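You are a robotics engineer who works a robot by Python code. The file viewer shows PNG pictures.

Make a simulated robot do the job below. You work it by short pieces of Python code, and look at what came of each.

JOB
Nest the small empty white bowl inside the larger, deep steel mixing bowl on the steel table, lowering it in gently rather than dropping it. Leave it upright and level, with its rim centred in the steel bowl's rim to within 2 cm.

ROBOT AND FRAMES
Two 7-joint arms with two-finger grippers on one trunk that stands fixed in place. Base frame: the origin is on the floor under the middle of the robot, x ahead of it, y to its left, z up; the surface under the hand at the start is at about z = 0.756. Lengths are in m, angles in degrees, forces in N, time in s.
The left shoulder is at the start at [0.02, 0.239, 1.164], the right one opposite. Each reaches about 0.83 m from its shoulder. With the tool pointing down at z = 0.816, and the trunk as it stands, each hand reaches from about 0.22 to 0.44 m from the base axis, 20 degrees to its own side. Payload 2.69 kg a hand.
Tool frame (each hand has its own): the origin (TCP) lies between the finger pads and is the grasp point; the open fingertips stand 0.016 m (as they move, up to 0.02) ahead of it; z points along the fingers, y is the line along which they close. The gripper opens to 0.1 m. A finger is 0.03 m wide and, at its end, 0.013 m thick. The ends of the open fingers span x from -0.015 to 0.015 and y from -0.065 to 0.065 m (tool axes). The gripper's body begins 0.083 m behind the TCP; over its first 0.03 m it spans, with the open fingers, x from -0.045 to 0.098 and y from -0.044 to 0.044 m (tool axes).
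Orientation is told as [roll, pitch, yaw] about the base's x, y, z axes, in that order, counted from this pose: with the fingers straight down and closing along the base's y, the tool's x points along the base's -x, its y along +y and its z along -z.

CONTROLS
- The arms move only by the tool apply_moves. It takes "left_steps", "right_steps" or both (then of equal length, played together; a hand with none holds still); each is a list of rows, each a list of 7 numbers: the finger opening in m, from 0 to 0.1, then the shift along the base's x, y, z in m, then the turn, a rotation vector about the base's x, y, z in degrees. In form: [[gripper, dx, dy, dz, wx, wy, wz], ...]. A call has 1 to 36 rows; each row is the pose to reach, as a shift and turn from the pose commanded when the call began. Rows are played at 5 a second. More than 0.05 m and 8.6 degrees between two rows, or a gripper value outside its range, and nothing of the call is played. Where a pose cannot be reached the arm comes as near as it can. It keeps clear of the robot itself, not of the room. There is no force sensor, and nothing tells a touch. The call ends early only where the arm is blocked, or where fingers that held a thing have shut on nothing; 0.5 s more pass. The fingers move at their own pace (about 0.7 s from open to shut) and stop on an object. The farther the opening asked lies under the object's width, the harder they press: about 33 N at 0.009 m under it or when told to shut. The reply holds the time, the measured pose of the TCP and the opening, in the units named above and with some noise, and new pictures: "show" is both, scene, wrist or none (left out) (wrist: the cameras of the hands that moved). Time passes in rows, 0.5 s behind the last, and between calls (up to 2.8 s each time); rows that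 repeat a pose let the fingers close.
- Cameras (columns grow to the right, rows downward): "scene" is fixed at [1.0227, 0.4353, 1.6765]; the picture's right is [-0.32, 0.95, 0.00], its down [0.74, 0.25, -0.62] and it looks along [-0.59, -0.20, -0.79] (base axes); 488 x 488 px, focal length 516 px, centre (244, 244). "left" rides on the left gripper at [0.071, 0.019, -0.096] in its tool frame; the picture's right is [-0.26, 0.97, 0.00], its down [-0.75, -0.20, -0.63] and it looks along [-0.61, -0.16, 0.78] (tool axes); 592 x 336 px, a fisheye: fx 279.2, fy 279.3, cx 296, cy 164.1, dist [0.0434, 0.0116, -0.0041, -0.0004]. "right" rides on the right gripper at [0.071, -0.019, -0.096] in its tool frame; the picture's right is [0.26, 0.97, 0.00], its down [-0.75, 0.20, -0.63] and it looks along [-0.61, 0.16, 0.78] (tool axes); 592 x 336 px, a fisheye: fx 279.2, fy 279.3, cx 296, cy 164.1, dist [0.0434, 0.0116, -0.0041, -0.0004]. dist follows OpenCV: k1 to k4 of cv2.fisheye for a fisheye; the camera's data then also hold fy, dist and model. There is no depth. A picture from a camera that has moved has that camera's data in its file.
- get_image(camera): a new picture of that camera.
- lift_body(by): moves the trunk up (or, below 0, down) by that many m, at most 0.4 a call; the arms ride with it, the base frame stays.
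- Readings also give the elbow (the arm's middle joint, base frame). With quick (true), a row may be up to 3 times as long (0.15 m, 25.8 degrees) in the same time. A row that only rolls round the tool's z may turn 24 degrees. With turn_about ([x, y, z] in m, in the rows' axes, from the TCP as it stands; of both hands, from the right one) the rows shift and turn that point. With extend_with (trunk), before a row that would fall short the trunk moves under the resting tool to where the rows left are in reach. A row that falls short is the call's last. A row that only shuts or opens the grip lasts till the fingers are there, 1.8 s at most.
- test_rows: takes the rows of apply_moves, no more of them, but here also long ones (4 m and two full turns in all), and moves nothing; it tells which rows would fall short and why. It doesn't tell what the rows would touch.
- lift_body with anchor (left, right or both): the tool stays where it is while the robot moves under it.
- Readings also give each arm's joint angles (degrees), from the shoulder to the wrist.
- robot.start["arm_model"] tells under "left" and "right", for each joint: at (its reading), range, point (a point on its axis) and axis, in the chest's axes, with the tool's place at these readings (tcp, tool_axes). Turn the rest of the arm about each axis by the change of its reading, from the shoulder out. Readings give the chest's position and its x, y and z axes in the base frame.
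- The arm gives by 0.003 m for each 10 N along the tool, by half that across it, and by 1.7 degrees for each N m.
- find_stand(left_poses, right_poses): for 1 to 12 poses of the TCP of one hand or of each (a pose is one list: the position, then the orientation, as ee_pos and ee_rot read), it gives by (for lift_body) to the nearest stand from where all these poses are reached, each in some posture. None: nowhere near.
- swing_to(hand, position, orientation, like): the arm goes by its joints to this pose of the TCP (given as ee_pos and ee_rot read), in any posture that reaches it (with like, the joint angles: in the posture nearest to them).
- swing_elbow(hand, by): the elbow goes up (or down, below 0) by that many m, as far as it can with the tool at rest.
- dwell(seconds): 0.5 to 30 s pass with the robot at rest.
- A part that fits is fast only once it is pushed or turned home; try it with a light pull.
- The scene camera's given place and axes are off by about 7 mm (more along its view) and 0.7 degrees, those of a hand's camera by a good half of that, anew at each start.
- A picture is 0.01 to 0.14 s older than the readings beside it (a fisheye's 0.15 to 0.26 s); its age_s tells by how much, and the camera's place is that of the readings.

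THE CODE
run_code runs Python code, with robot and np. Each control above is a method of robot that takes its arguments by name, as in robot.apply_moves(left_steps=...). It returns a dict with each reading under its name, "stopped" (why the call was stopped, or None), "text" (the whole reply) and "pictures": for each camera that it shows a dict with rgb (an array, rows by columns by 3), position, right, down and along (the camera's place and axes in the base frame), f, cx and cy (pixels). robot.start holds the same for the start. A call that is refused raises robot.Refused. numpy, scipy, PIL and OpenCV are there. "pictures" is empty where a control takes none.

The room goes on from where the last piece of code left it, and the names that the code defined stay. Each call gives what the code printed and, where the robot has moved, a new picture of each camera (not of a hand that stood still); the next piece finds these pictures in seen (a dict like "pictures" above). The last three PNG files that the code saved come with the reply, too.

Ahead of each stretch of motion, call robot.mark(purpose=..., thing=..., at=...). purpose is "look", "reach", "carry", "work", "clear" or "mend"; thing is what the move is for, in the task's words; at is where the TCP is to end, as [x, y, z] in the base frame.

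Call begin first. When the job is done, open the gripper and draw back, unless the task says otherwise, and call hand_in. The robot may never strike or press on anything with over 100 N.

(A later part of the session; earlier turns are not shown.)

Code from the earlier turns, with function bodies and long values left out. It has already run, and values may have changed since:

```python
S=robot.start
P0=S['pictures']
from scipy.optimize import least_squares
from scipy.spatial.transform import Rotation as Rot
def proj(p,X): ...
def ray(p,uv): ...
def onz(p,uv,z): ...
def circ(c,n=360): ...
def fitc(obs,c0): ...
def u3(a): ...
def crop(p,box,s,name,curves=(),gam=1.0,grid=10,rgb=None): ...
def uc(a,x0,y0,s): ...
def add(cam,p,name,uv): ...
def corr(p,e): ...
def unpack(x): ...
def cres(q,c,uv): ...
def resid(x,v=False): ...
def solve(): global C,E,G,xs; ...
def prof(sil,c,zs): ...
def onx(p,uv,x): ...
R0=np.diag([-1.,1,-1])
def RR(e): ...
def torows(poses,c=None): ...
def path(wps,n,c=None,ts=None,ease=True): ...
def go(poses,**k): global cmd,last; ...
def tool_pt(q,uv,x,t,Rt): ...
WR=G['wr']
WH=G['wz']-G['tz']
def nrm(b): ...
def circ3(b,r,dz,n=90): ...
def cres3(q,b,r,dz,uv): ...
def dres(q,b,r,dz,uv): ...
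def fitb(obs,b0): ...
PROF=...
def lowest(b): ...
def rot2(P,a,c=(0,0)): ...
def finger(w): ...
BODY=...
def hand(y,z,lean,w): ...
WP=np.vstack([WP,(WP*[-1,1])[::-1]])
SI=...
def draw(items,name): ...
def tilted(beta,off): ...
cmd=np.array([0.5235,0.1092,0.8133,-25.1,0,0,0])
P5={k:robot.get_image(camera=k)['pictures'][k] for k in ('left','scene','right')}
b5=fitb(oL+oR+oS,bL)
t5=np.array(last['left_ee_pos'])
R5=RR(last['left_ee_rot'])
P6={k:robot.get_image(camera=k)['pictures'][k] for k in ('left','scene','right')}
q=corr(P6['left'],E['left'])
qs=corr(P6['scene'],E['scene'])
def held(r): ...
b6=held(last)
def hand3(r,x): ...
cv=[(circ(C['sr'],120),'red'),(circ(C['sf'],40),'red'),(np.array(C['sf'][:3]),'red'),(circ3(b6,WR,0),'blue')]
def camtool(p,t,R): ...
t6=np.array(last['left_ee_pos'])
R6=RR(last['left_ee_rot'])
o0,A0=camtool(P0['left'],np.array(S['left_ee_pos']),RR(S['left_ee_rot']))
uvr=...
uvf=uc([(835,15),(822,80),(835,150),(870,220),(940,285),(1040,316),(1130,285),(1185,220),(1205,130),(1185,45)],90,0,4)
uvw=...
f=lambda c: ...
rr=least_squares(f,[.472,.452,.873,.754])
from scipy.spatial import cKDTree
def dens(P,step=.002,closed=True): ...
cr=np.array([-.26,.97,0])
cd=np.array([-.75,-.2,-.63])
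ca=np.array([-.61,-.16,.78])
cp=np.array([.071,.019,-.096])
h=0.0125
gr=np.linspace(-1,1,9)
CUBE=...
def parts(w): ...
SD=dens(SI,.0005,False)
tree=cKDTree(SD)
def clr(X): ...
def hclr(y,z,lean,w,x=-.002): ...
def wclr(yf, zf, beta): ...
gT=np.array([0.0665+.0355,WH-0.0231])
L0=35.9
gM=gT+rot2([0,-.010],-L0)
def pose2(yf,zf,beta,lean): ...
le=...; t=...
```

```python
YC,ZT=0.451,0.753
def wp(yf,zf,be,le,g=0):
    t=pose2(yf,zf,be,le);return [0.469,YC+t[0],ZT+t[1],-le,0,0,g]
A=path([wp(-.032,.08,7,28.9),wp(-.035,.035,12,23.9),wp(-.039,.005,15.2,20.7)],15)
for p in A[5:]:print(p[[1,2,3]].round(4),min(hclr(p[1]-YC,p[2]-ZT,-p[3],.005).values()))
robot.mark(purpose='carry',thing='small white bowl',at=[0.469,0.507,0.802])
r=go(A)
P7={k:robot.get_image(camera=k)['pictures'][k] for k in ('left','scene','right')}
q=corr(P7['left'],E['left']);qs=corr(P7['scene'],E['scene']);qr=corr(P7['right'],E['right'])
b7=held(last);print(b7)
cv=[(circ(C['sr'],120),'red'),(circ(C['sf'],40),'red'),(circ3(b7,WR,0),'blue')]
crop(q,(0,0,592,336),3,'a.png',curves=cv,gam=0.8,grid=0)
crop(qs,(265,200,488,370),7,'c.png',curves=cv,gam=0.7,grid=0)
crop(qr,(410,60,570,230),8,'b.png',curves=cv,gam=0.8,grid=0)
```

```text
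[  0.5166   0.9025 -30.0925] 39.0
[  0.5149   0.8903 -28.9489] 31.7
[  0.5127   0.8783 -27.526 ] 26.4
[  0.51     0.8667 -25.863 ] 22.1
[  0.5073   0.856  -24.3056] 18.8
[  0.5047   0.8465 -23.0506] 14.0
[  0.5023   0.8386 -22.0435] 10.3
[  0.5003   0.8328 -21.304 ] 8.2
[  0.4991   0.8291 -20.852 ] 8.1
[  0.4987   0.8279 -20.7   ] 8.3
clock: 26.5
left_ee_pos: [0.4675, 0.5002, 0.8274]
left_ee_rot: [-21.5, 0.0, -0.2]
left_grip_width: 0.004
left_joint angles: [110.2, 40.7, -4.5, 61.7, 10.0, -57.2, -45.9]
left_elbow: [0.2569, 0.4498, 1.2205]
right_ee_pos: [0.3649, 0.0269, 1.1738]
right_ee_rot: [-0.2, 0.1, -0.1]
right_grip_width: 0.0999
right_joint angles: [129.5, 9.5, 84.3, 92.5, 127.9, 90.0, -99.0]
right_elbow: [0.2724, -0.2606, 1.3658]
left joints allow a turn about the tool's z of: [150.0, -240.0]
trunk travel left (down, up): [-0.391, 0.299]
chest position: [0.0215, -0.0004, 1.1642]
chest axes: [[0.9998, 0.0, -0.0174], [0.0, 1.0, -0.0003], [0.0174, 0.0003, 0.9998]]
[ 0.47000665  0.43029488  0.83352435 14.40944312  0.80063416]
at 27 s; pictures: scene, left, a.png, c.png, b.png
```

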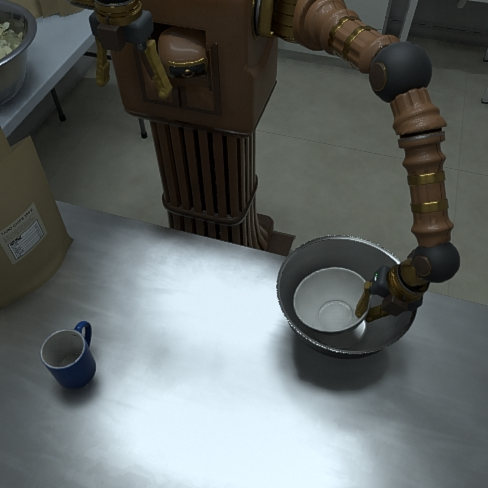

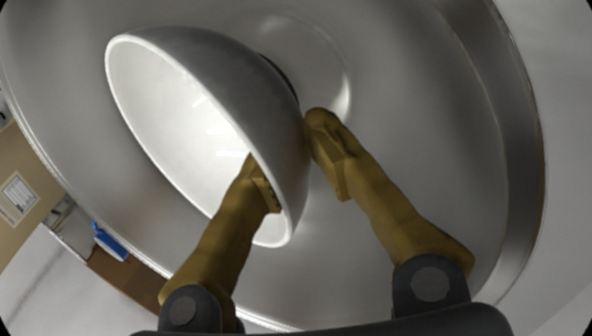

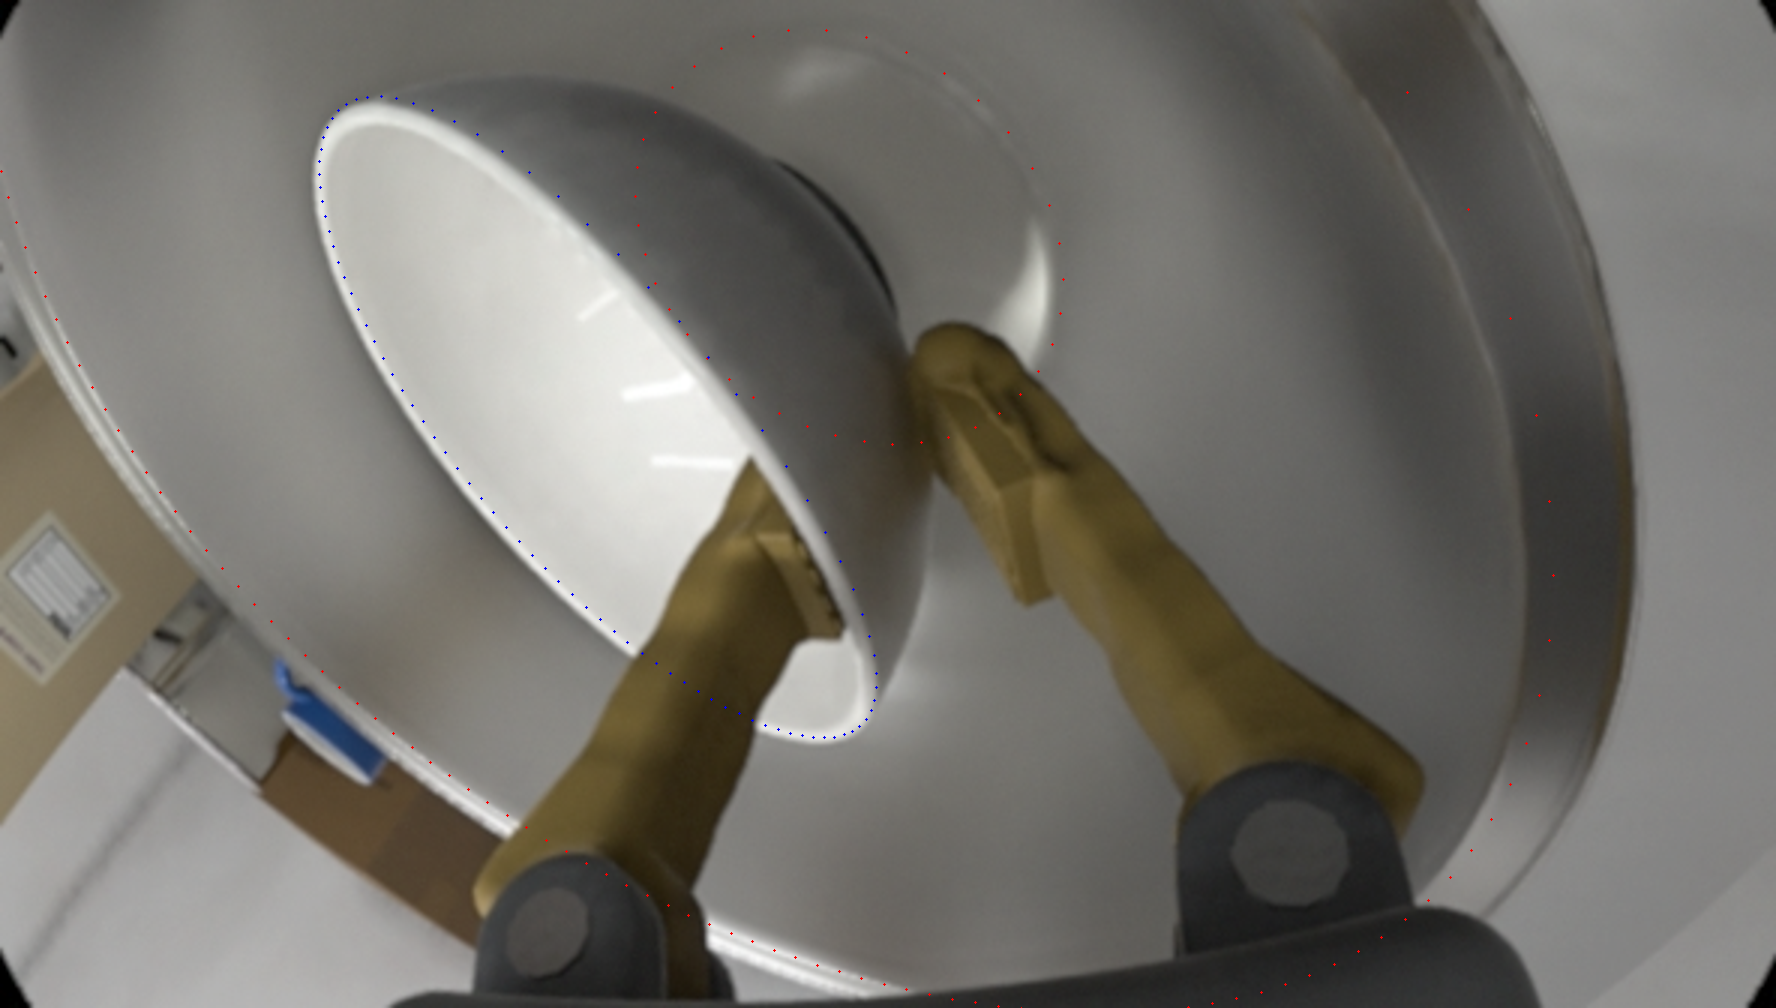

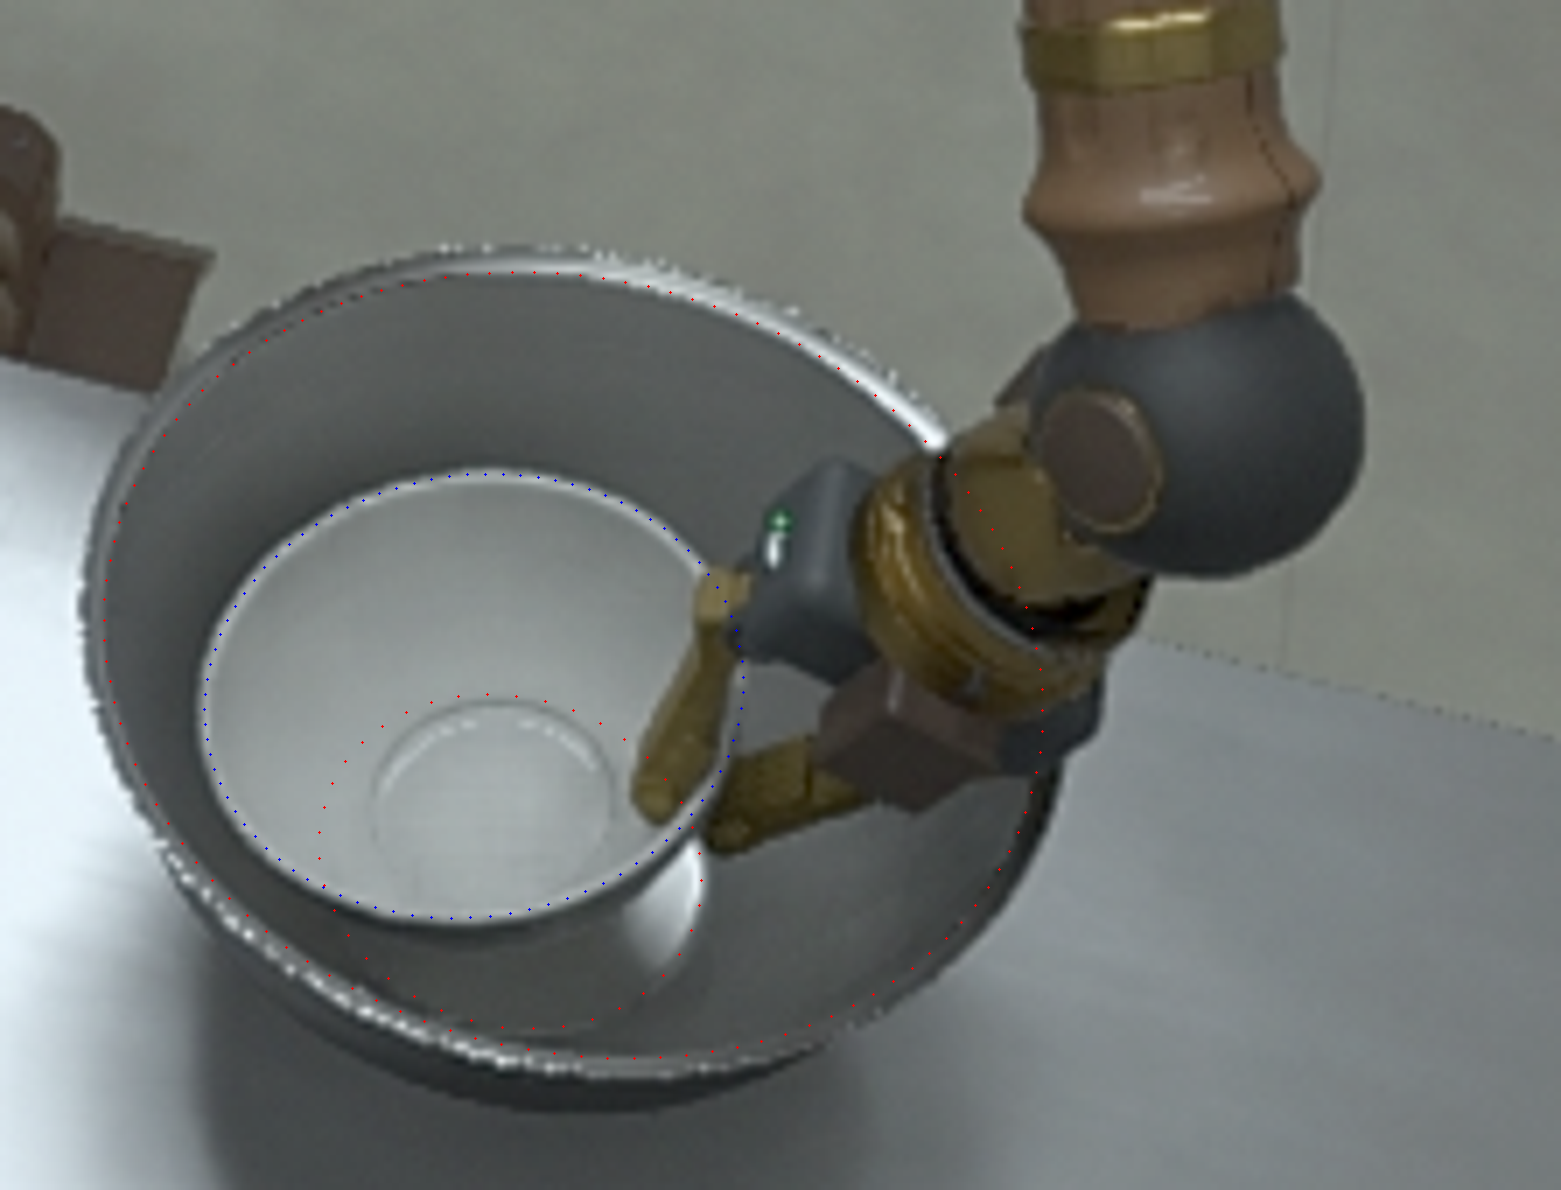

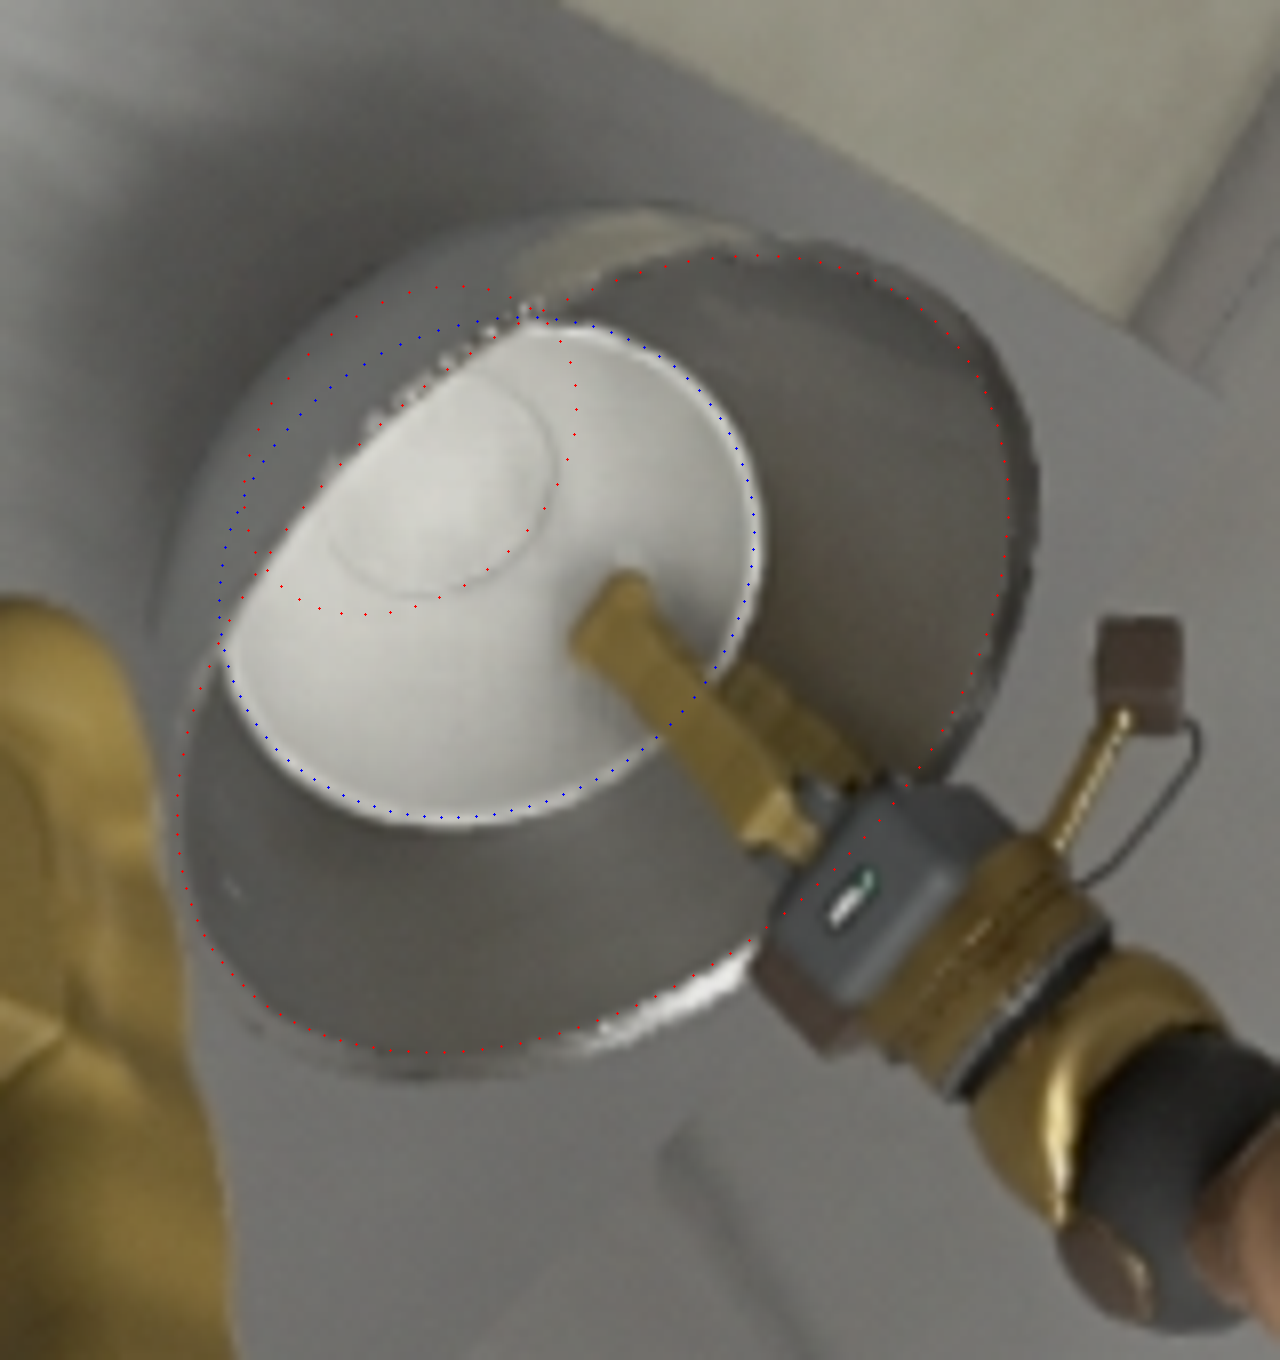

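```python
A=path([wp(-.040,.002,12,17),wp(-.041,.002,6,13.2),wp(-.0415,.002,0.6,10.2)],12)
robot.mark(purpose='carry',thing='small white bowl',at=[float(a) for a in A[-1,:3]])
r=go(A);print(cmd)
P8={k:robot.get_image(camera=k)['pictures'][k] for k in ('left','scene','right')}
q=corr(P8['left'],E['left']);qs=corr(P8['scene'],E['scene']);qr=corr(P8['right'],E['right'])
b8=np.array([G['sx'],G['sy']-.006,G['tz']+.002+WH,0.01,0.01])
cv=[(circ(C['sr'],120),'red'),(circ3(b8,WR,0),'blue')]
crop(q,(0,0,592,336),3,'a.png',curves=cv,gam=0.8,grid=0)
crop(qs,(265,200,488,370),7,'c.png',curves=cv,gam=0.7,grid=0)
crop(qr,(410,60,570,230),8,'b.png',curves=cv,gam=0.8,grid=0)
```

```text
clock: 29.2
left_ee_pos: [0.471, 0.5067, 0.8079]
left_ee_rot: [-12.6, -0.5, -0.3]
left_grip_width: 0.0071
left_joint angles: [109.6, 35.6, -9.4, 65.4, 11.8, -47.6, -45.4]
left_elbow: [0.2705, 0.4323, 1.2253]
right_ee_pos: [0.3626, 0.026, 1.1757]
right_ee_rot: [-0.2, 0.0, -0.1]
right_grip_width: 0.0999
right_joint angles: [129.5, 9.5, 84.3, 92.5, 127.9, 90.0, -99.0]
right_elbow: [0.2724, -0.2606, 1.3658]
left joints allow a turn about the tool's z of: [160.0, -240.0]
trunk travel left (down, up): [-0.391, 0.299]
chest position: [0.0198, -0.0003, 1.1642]
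chest axes: [[0.9999, 0.0, -0.0165], [0.0, 1.0, 0.0001], [0.0165, -0.0001, 0.9999]]
[  0.469        0.50701812   0.80249073 -10.2          0.
   0.           0.        ]
at 29 s; pictures: scene, left, a.png, c.png, b.png
```

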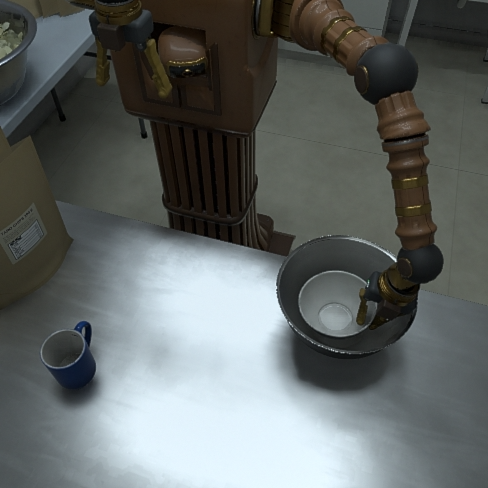

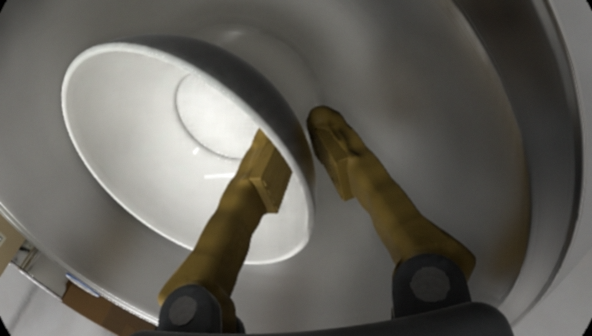

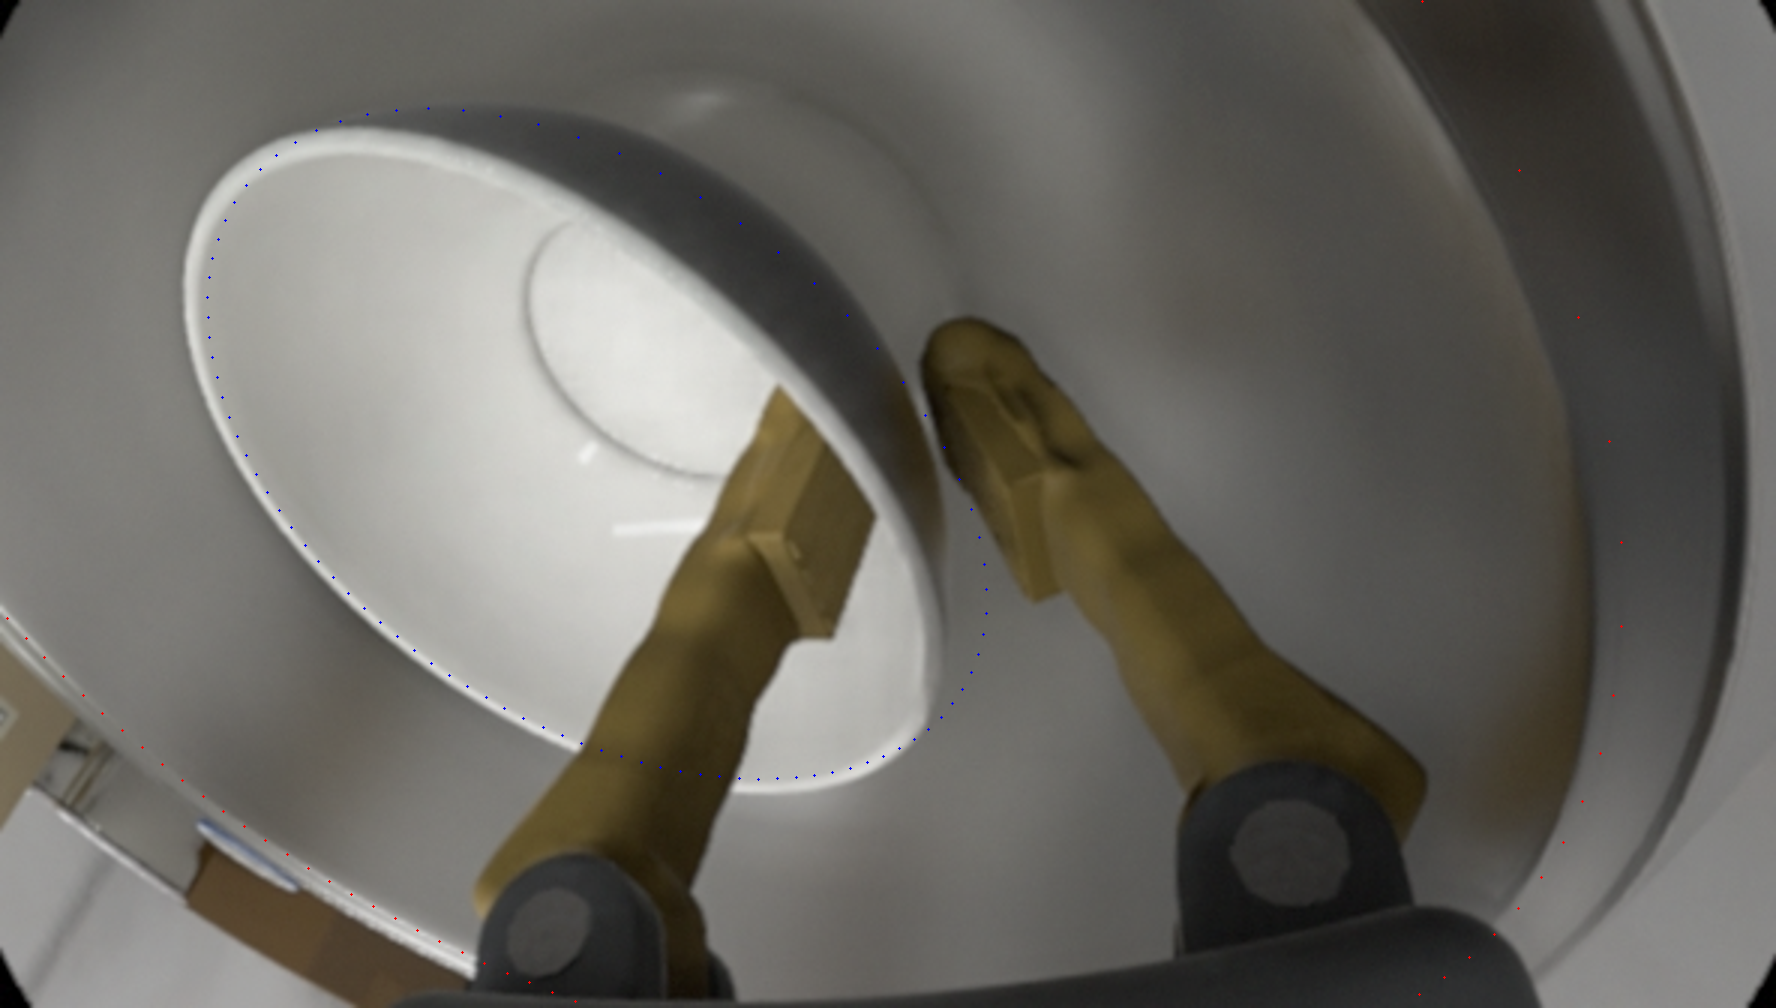

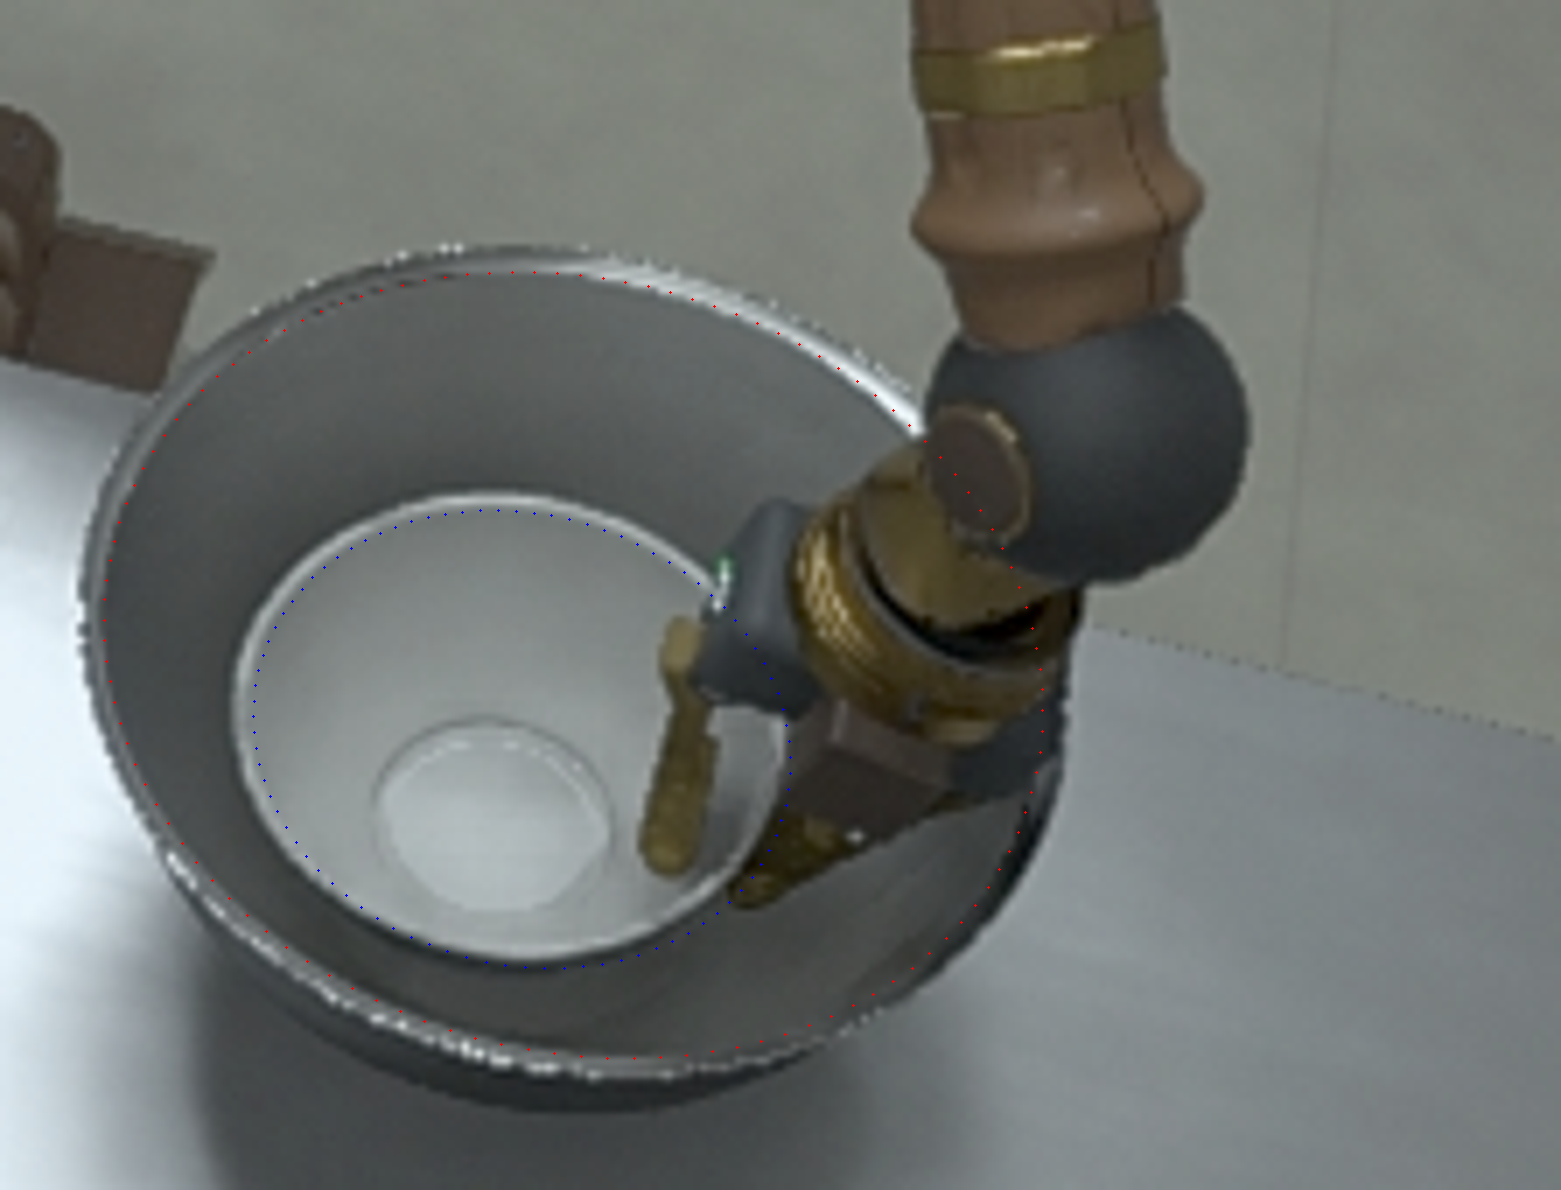

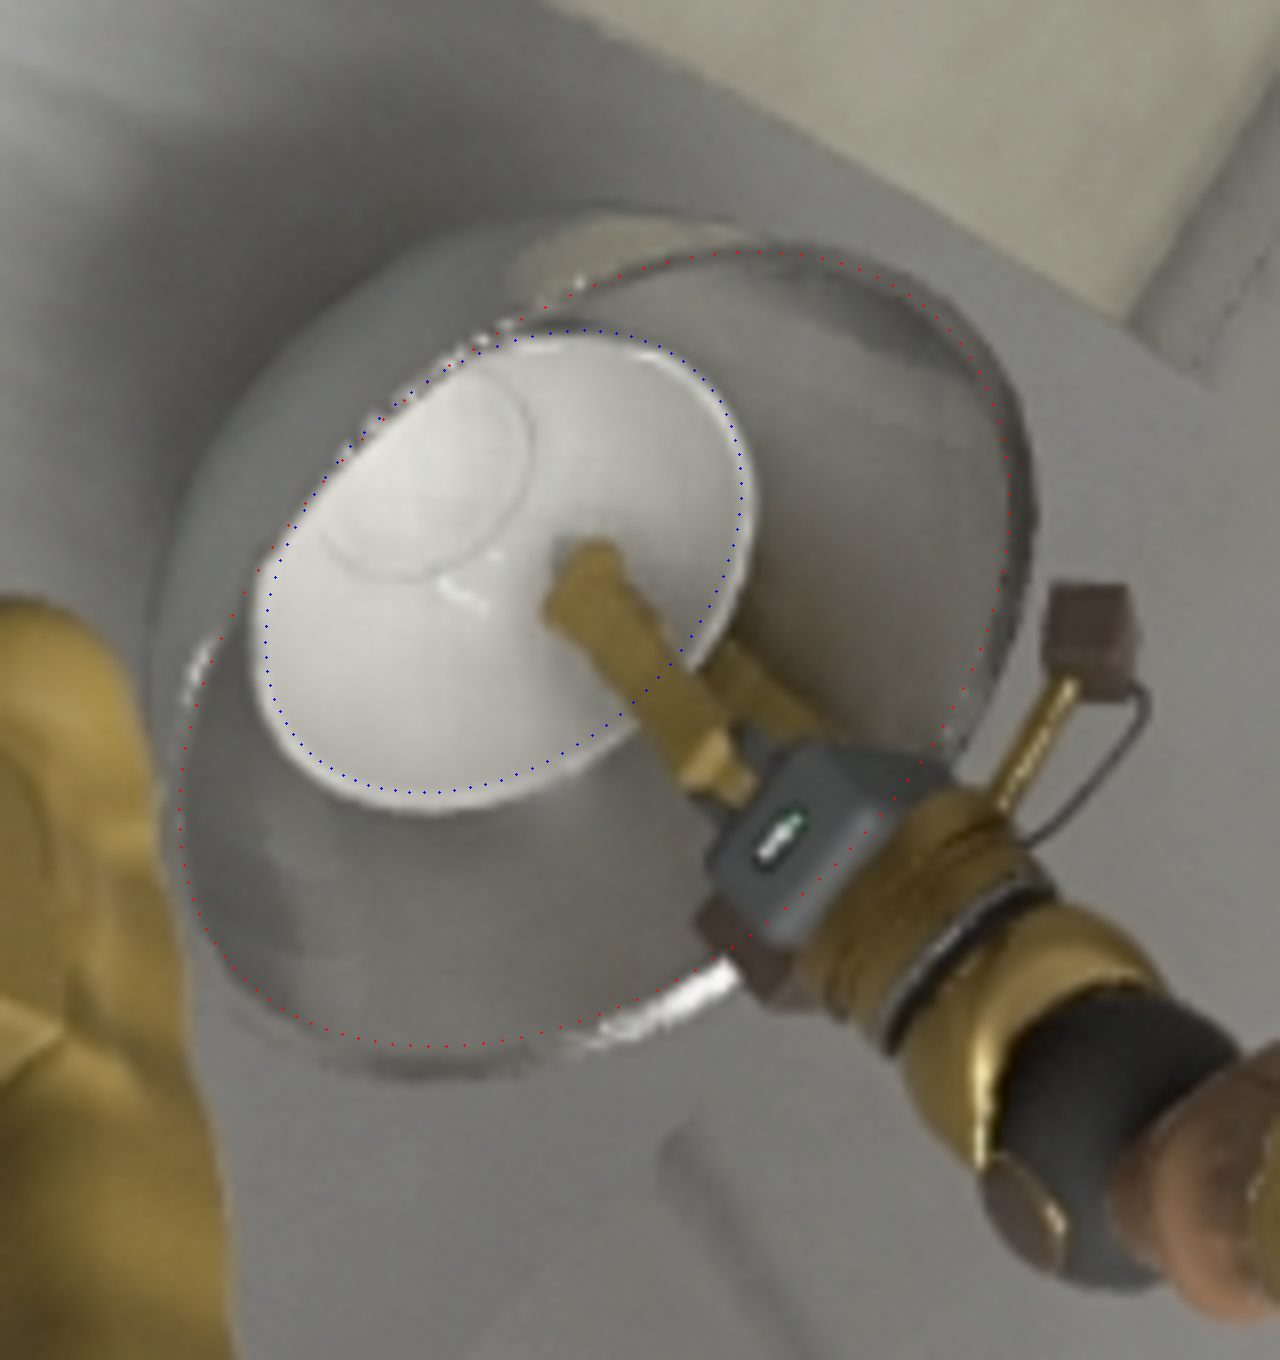

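```python
oL=[(q,'r',u3([(192,290),(205,215),(255,162),(350,140),(450,157),(550,197),(660,265),(770,362),(860,462),(915,560),(933,660),(915,730),(860,772),(770,788),(570,742),(450,682),(330,585),(240,455),(203,370)])),
    (q,'f',u3([(560,228),(535,255),(526,300),(548,375),(610,440),(700,474)]))]
oS=[(qs,'r',uc([(240,700),(265,615),(350,533),(490,497),(620,522),(700,580),(775,780),(720,885),(630,940),(520,955),(400,925),(290,835)],265,200,7)),
    (qs,'f',uc([(372,810),(400,750),(485,717),(570,745),(610,810)],265,200,7))]
oR=[(qr,'r',uc([(520,345),(590,337),(670,357),(730,415),(753,500),(735,600),(690,670),(600,752),(510,795),(420,806),(330,777),(270,700),(258,610)],410,60,8)),
    (qr,'f',uc([(490,372),(525,410),(532,460),(505,530),(450,570),(400,580),(345,560)],410,60,8))]
bL=fitb(oL,b8);fitb(oS+oR,b8);print(lowest(bL))
uvr=u3([(1365,10),(1450,130),(1520,275),(1575,440),(1592,600),(1578,750),(1540,855),(1500,920),(470,962),(380,915),(20,625),(60,670)])
rr=least_squares(lambda c:cres(q,np.r_[c,G['sr']],uvr),[.472,.452,.873]);print('steel in left cam',rr.x.round(4),np.sqrt(np.mean(rr.fun**2)))
print('foot centre',bL[:3]-WH*nrm(bL)[:,2])
print(camtool(P8['left'],np.array(last['left_ee_pos']),RR(last['left_ee_rot']))[0]-o0)
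```

```text
[0.472  0.4407 0.8253 4.027  0.7154] rms 0.76
[0.4726 0.4429 0.8287 3.0457 0.3275] rms 0.33
[0.0028, 0.0078, 0.0121, 0.0214, 0.029, 0.0366, 0.0443, 0.0521, 0.0599, 0.0676]
steel in left cam [0.4733 0.4516 0.873 ] 1.0145026657538414
foot centre [0.47119274 0.44545337 0.75764523]
[-0.00090816  0.00145976 -0.00001611]
at 29 s; pictures: none, as the robot has not moved
```

```python
robot.mark(purpose='clear',thing='small white bowl',at=[0.43,0.52,1.02])
rows=[]
for g,dz in ((0.005,0),(0.012,0.0005),(0.020,0.0015)):
    p=cmd.copy();p[6]=g;p[2]+=dz;rows.append(p)
r=go(np.array(rows));print(cmd)
P9={k:robot.get_image(camera=k)['pictures'][k] for k in ('left','scene')}
q=corr(P9['left'],E['left']);qs=corr(P9['scene'],E['scene'])
crop(q,(0,0,592,336),3,'a.png',curves=cv,gam=0.8,grid=0)
crop(qs,(265,200,488,370),7,'c.png',curves=cv,gam=0.7,grid=0)
```

```text
clock: 31.1
left_ee_pos: [0.4702, 0.5082, 0.8037]
left_ee_rot: [-10.5, 0.2, 0.0]
left_grip_width: 0.02
left_joint angles: [109.4, 34.3, -10.3, 66.4, 11.4, -45.6, -44.0]
left_elbow: [0.2775, 0.425, 1.2217]
right_ee_pos: [0.3638, 0.0255, 1.1738]
right_ee_rot: [-0.2, 0.1, -0.1]
right_grip_width: 0.0999
right_joint angles: [129.5, 9.5, 84.3, 92.5, 127.9, 90.1, -99.0]
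right_elbow: [0.2724, -0.2606, 1.3658]
left joints allow a turn about the tool's z of: [160.0, -240.0]
trunk travel left (down, up): [-0.391, 0.299]
chest position: [0.0207, -0.0003, 1.1631]
chest axes: [[0.9999, 0.0, -0.0173], [0.0, 1.0, 0.0], [0.0173, 0.0, 0.9999]]
[  0.469        0.50701812   0.80399073 -10.2          0.
   0.           0.02      ]
at 31 s; pictures: scene, left, a.png, c.png
```

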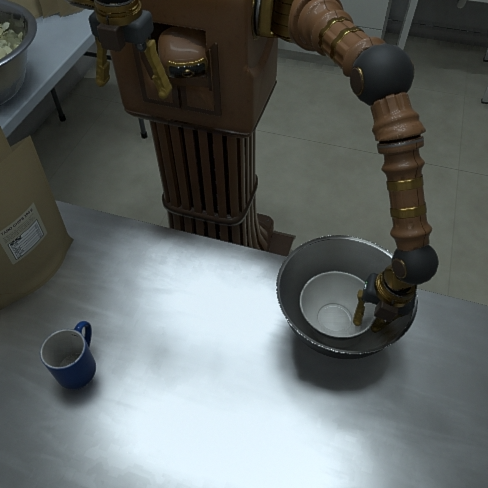

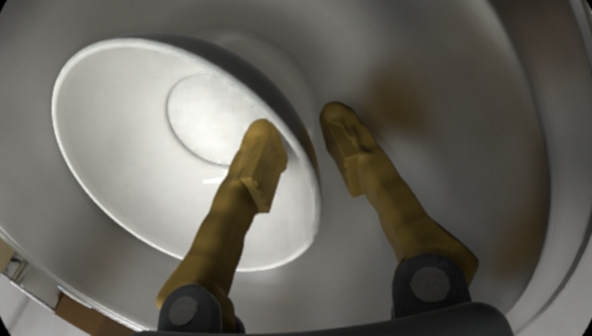

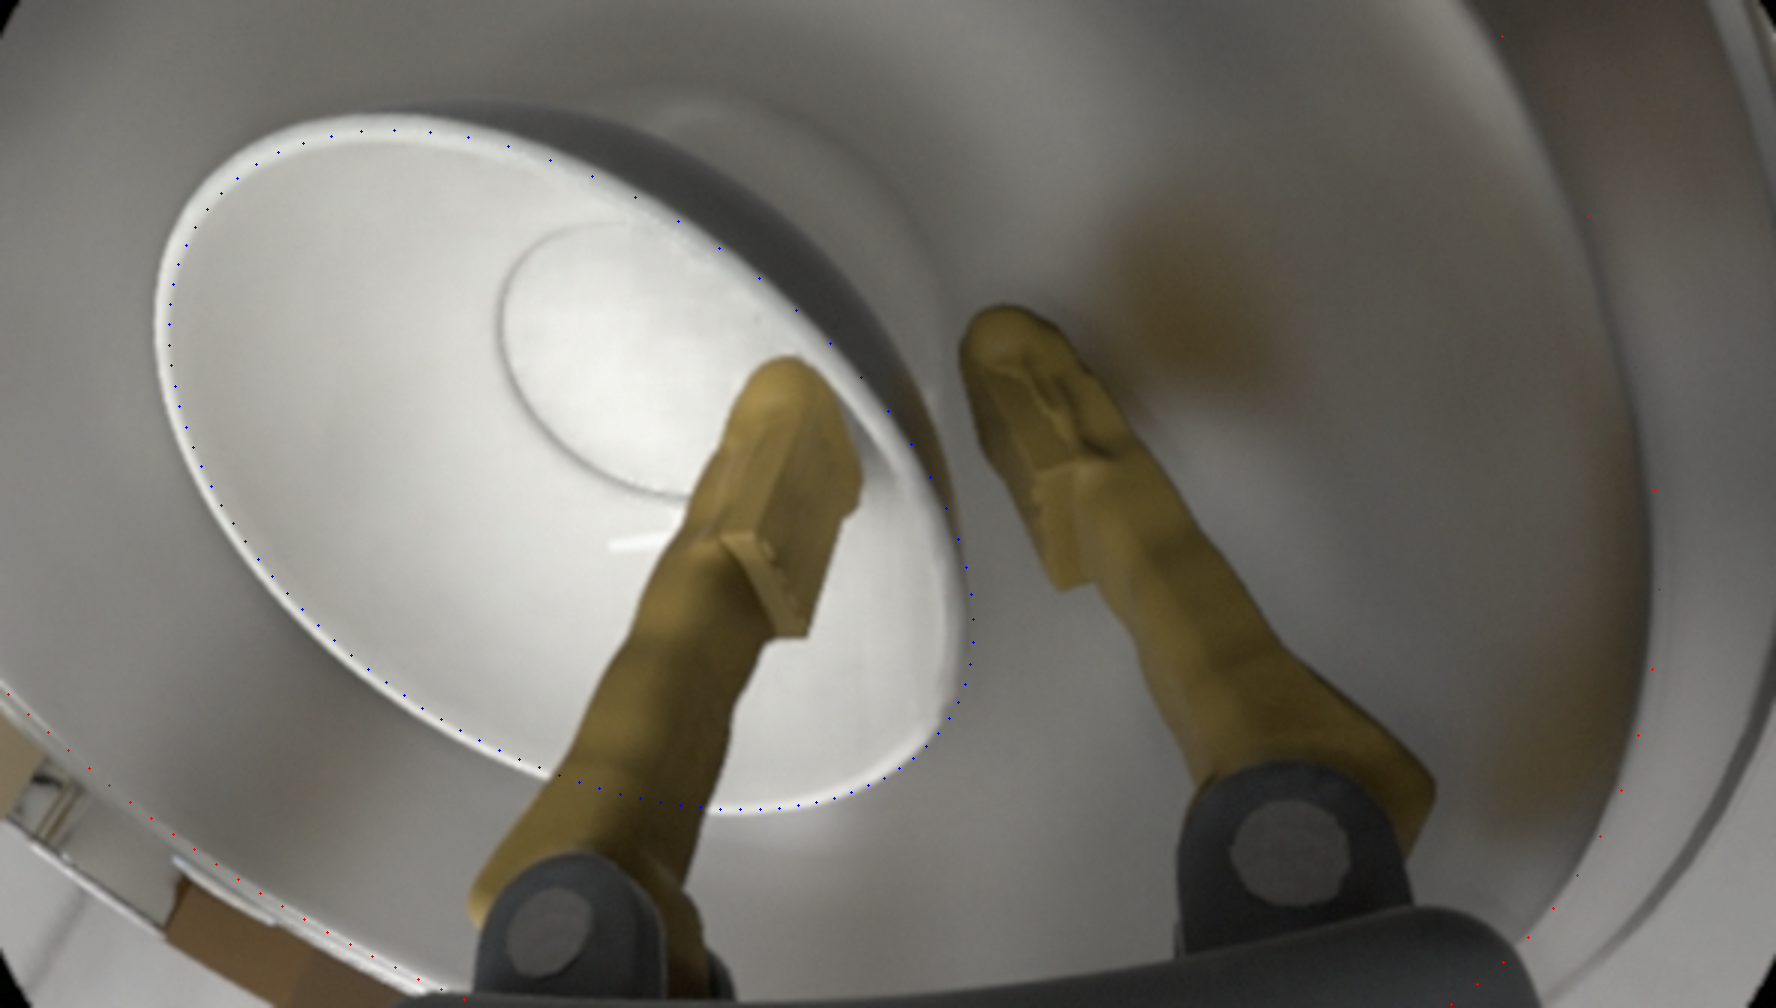

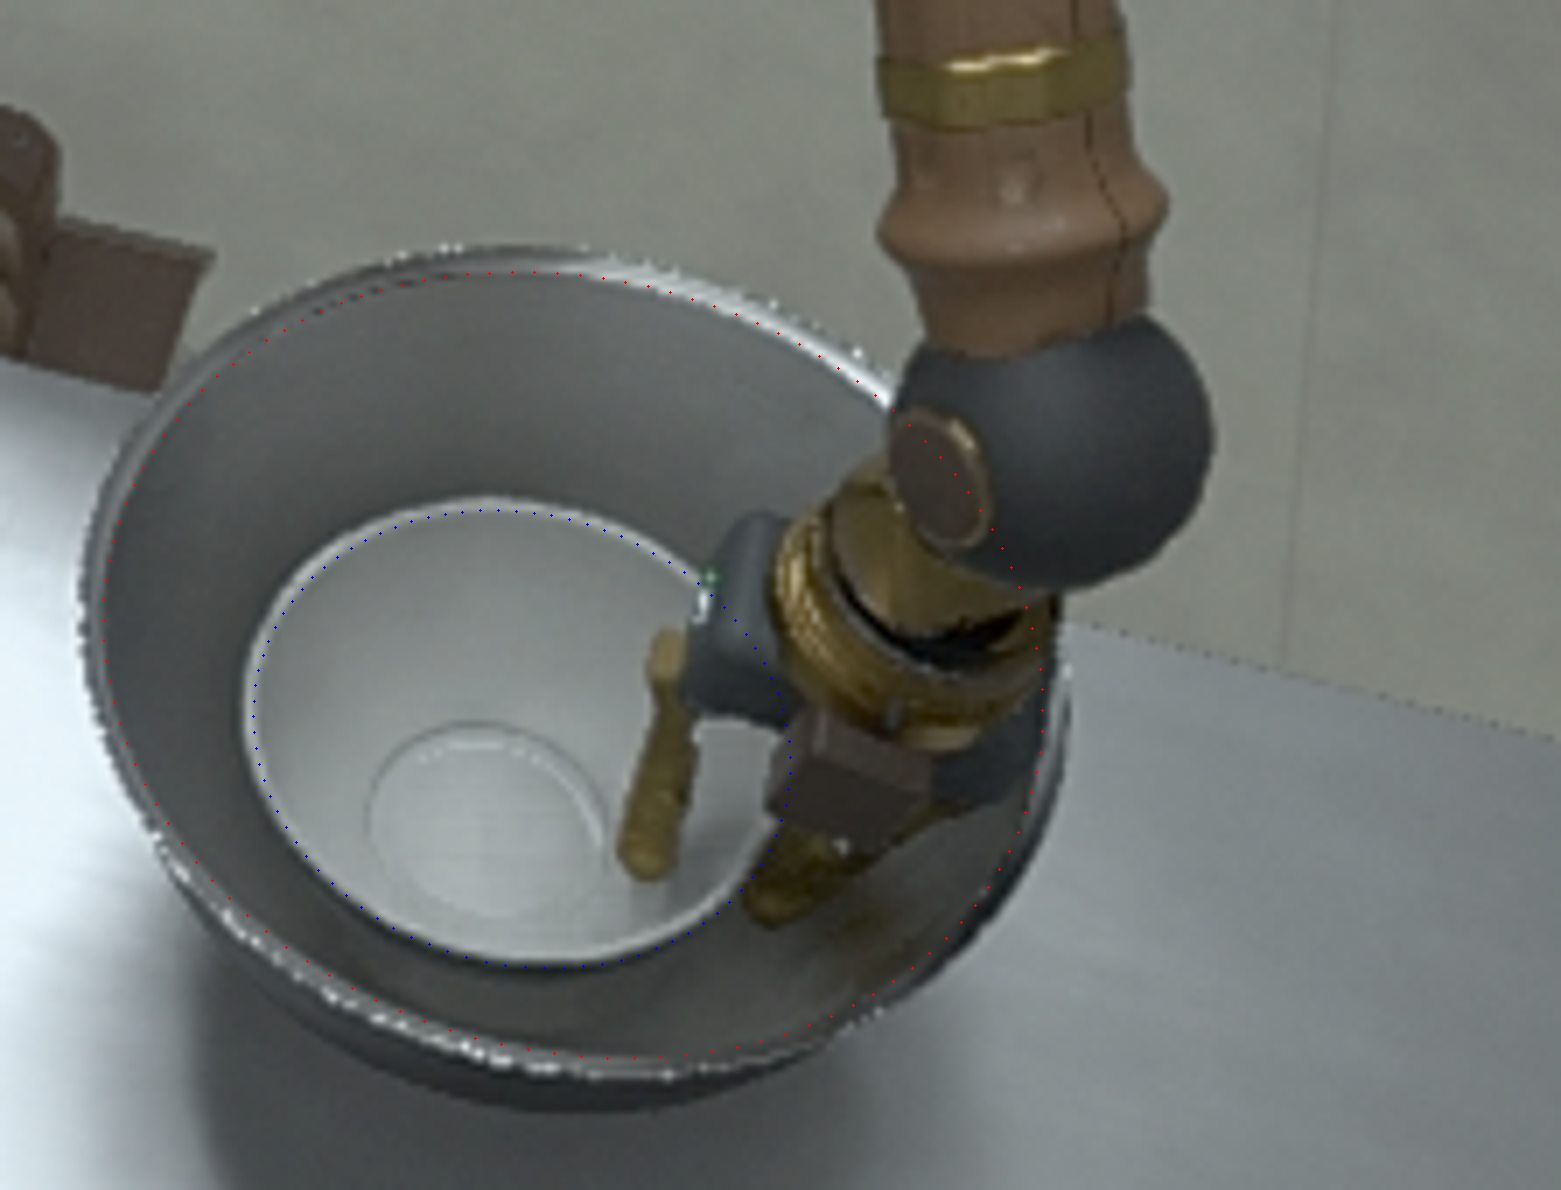

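```python
y0,z0=cmd[1],cmd[2]
A=path([[.469,y0+.007,z0+.016,-9,0,0,.02],[.469,y0+.011,z0+.035,-7.5,0,0,.02],[.468,y0+.011,z0+.07,-5,0,0,.02],[.455,y0+.005,z0+.14,-2,0,0,.06],[.40,.50,1.04,0,0,0,.1]],15)
Wd=dens(WP+[-.006,.003],.0005);tw=cKDTree(Wd)
for p in A[:9]:
    print(p[[1,2,3,6]].round(4),min(hclr(p[1]-YC,p[2]-ZT,-p[3],p[6]).values()),[round(1000*tw.query(dens(P))[0].min(),1) for P in hand(p[1]-YC,p[2]-ZT,-p[3],p[6])[::2]])
tr=robot.test_rows(left_steps=torows(A))['text'];print(tr)
assert 'every row' in tr
robot.mark(purpose='clear',thing='small white bowl',at=[0.40,0.50,1.04])
r=go(A)
P10={k:robot.get_image(camera=k)['pictures'][k] for k in ('left','scene','right')}
q=corr(P10['left'],E['left']);qs=corr(P10['scene'],E['scene']);qr=corr(P10['right'],E['right'])
crop(q,(150,0,450,220),5,'a.png',gam=1,grid=0)
crop(qs,(265,225,430,370),8,'c.png',gam=0.7,grid=0)
crop(qr,(420,75,550,205),10,'b.png',gam=1,grid=0)
```

```text
[  0.5083   0.8064 -10.0225   0.02  ] 7.3 [np.float64(8.5), np.float64(3.6)]
[ 0.5118  0.8137 -9.4793  0.02  ] 5.2 [np.float64(9.2), np.float64(4.4)]
[ 0.5158  0.8259 -8.5338  0.02  ] 9.3 [np.float64(9.1), np.float64(5.3)]
[ 0.518   0.8429 -7.2027  0.02  ] 15.7 [np.float64(11.7), np.float64(5.8)]
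[ 0.518   0.8638 -5.6371  0.02  ] 21.5 [np.float64(26.6), np.float64(22.1)]
[ 0.5176  0.8876 -4.2796  0.0229] 29.8 [np.float64(48.6), np.float64(45.0)]
[ 0.5154  0.9134 -3.0821  0.039 ] 34.1 [np.float64(75.5), np.float64(70.5)]
[ 0.5125  0.9392 -2.1402  0.0575] 49.6 [np.float64(103.9), np.float64(97.1)]
[ 0.51    0.9633 -1.4612  0.0692] 71.4 [np.float64(129.6), np.float64(122.2)]
every row is in reach
clock: 34.4
left_ee_pos: [0.4022, 0.5019, 1.0379]
left_ee_rot: [-0.3, -0.2, 0.1]
left_grip_width: 0.0977
left_joint angles: [152.4, 18.2, -32.1, 97.3, 2.1, -49.3, -37.7]
left_elbow: [0.1808, 0.3528, 1.418]
right_ee_pos: [0.3639, 0.0255, 1.1737]
right_ee_rot: [-0.2, 0.1, -0.1]
right_grip_width: 0.0999
right_joint angles: [129.5, 9.5, 84.3, 92.5, 127.9, 90.1, -99.0]
right_elbow: [0.2724, -0.2606, 1.3658]
left joints allow a turn about the tool's z of: [180.0, -250.0]
trunk travel left (down, up): [-0.391, 0.299]
chest position: [0.0207, -0.0003, 1.1631]
chest axes: [[0.9999, 0.0, -0.0173], [0.0, 1.0, 0.0], [0.0173, 0.0, 0.9999]]
at 34 s; pictures: scene, left, a.png, c.png, b.png
```

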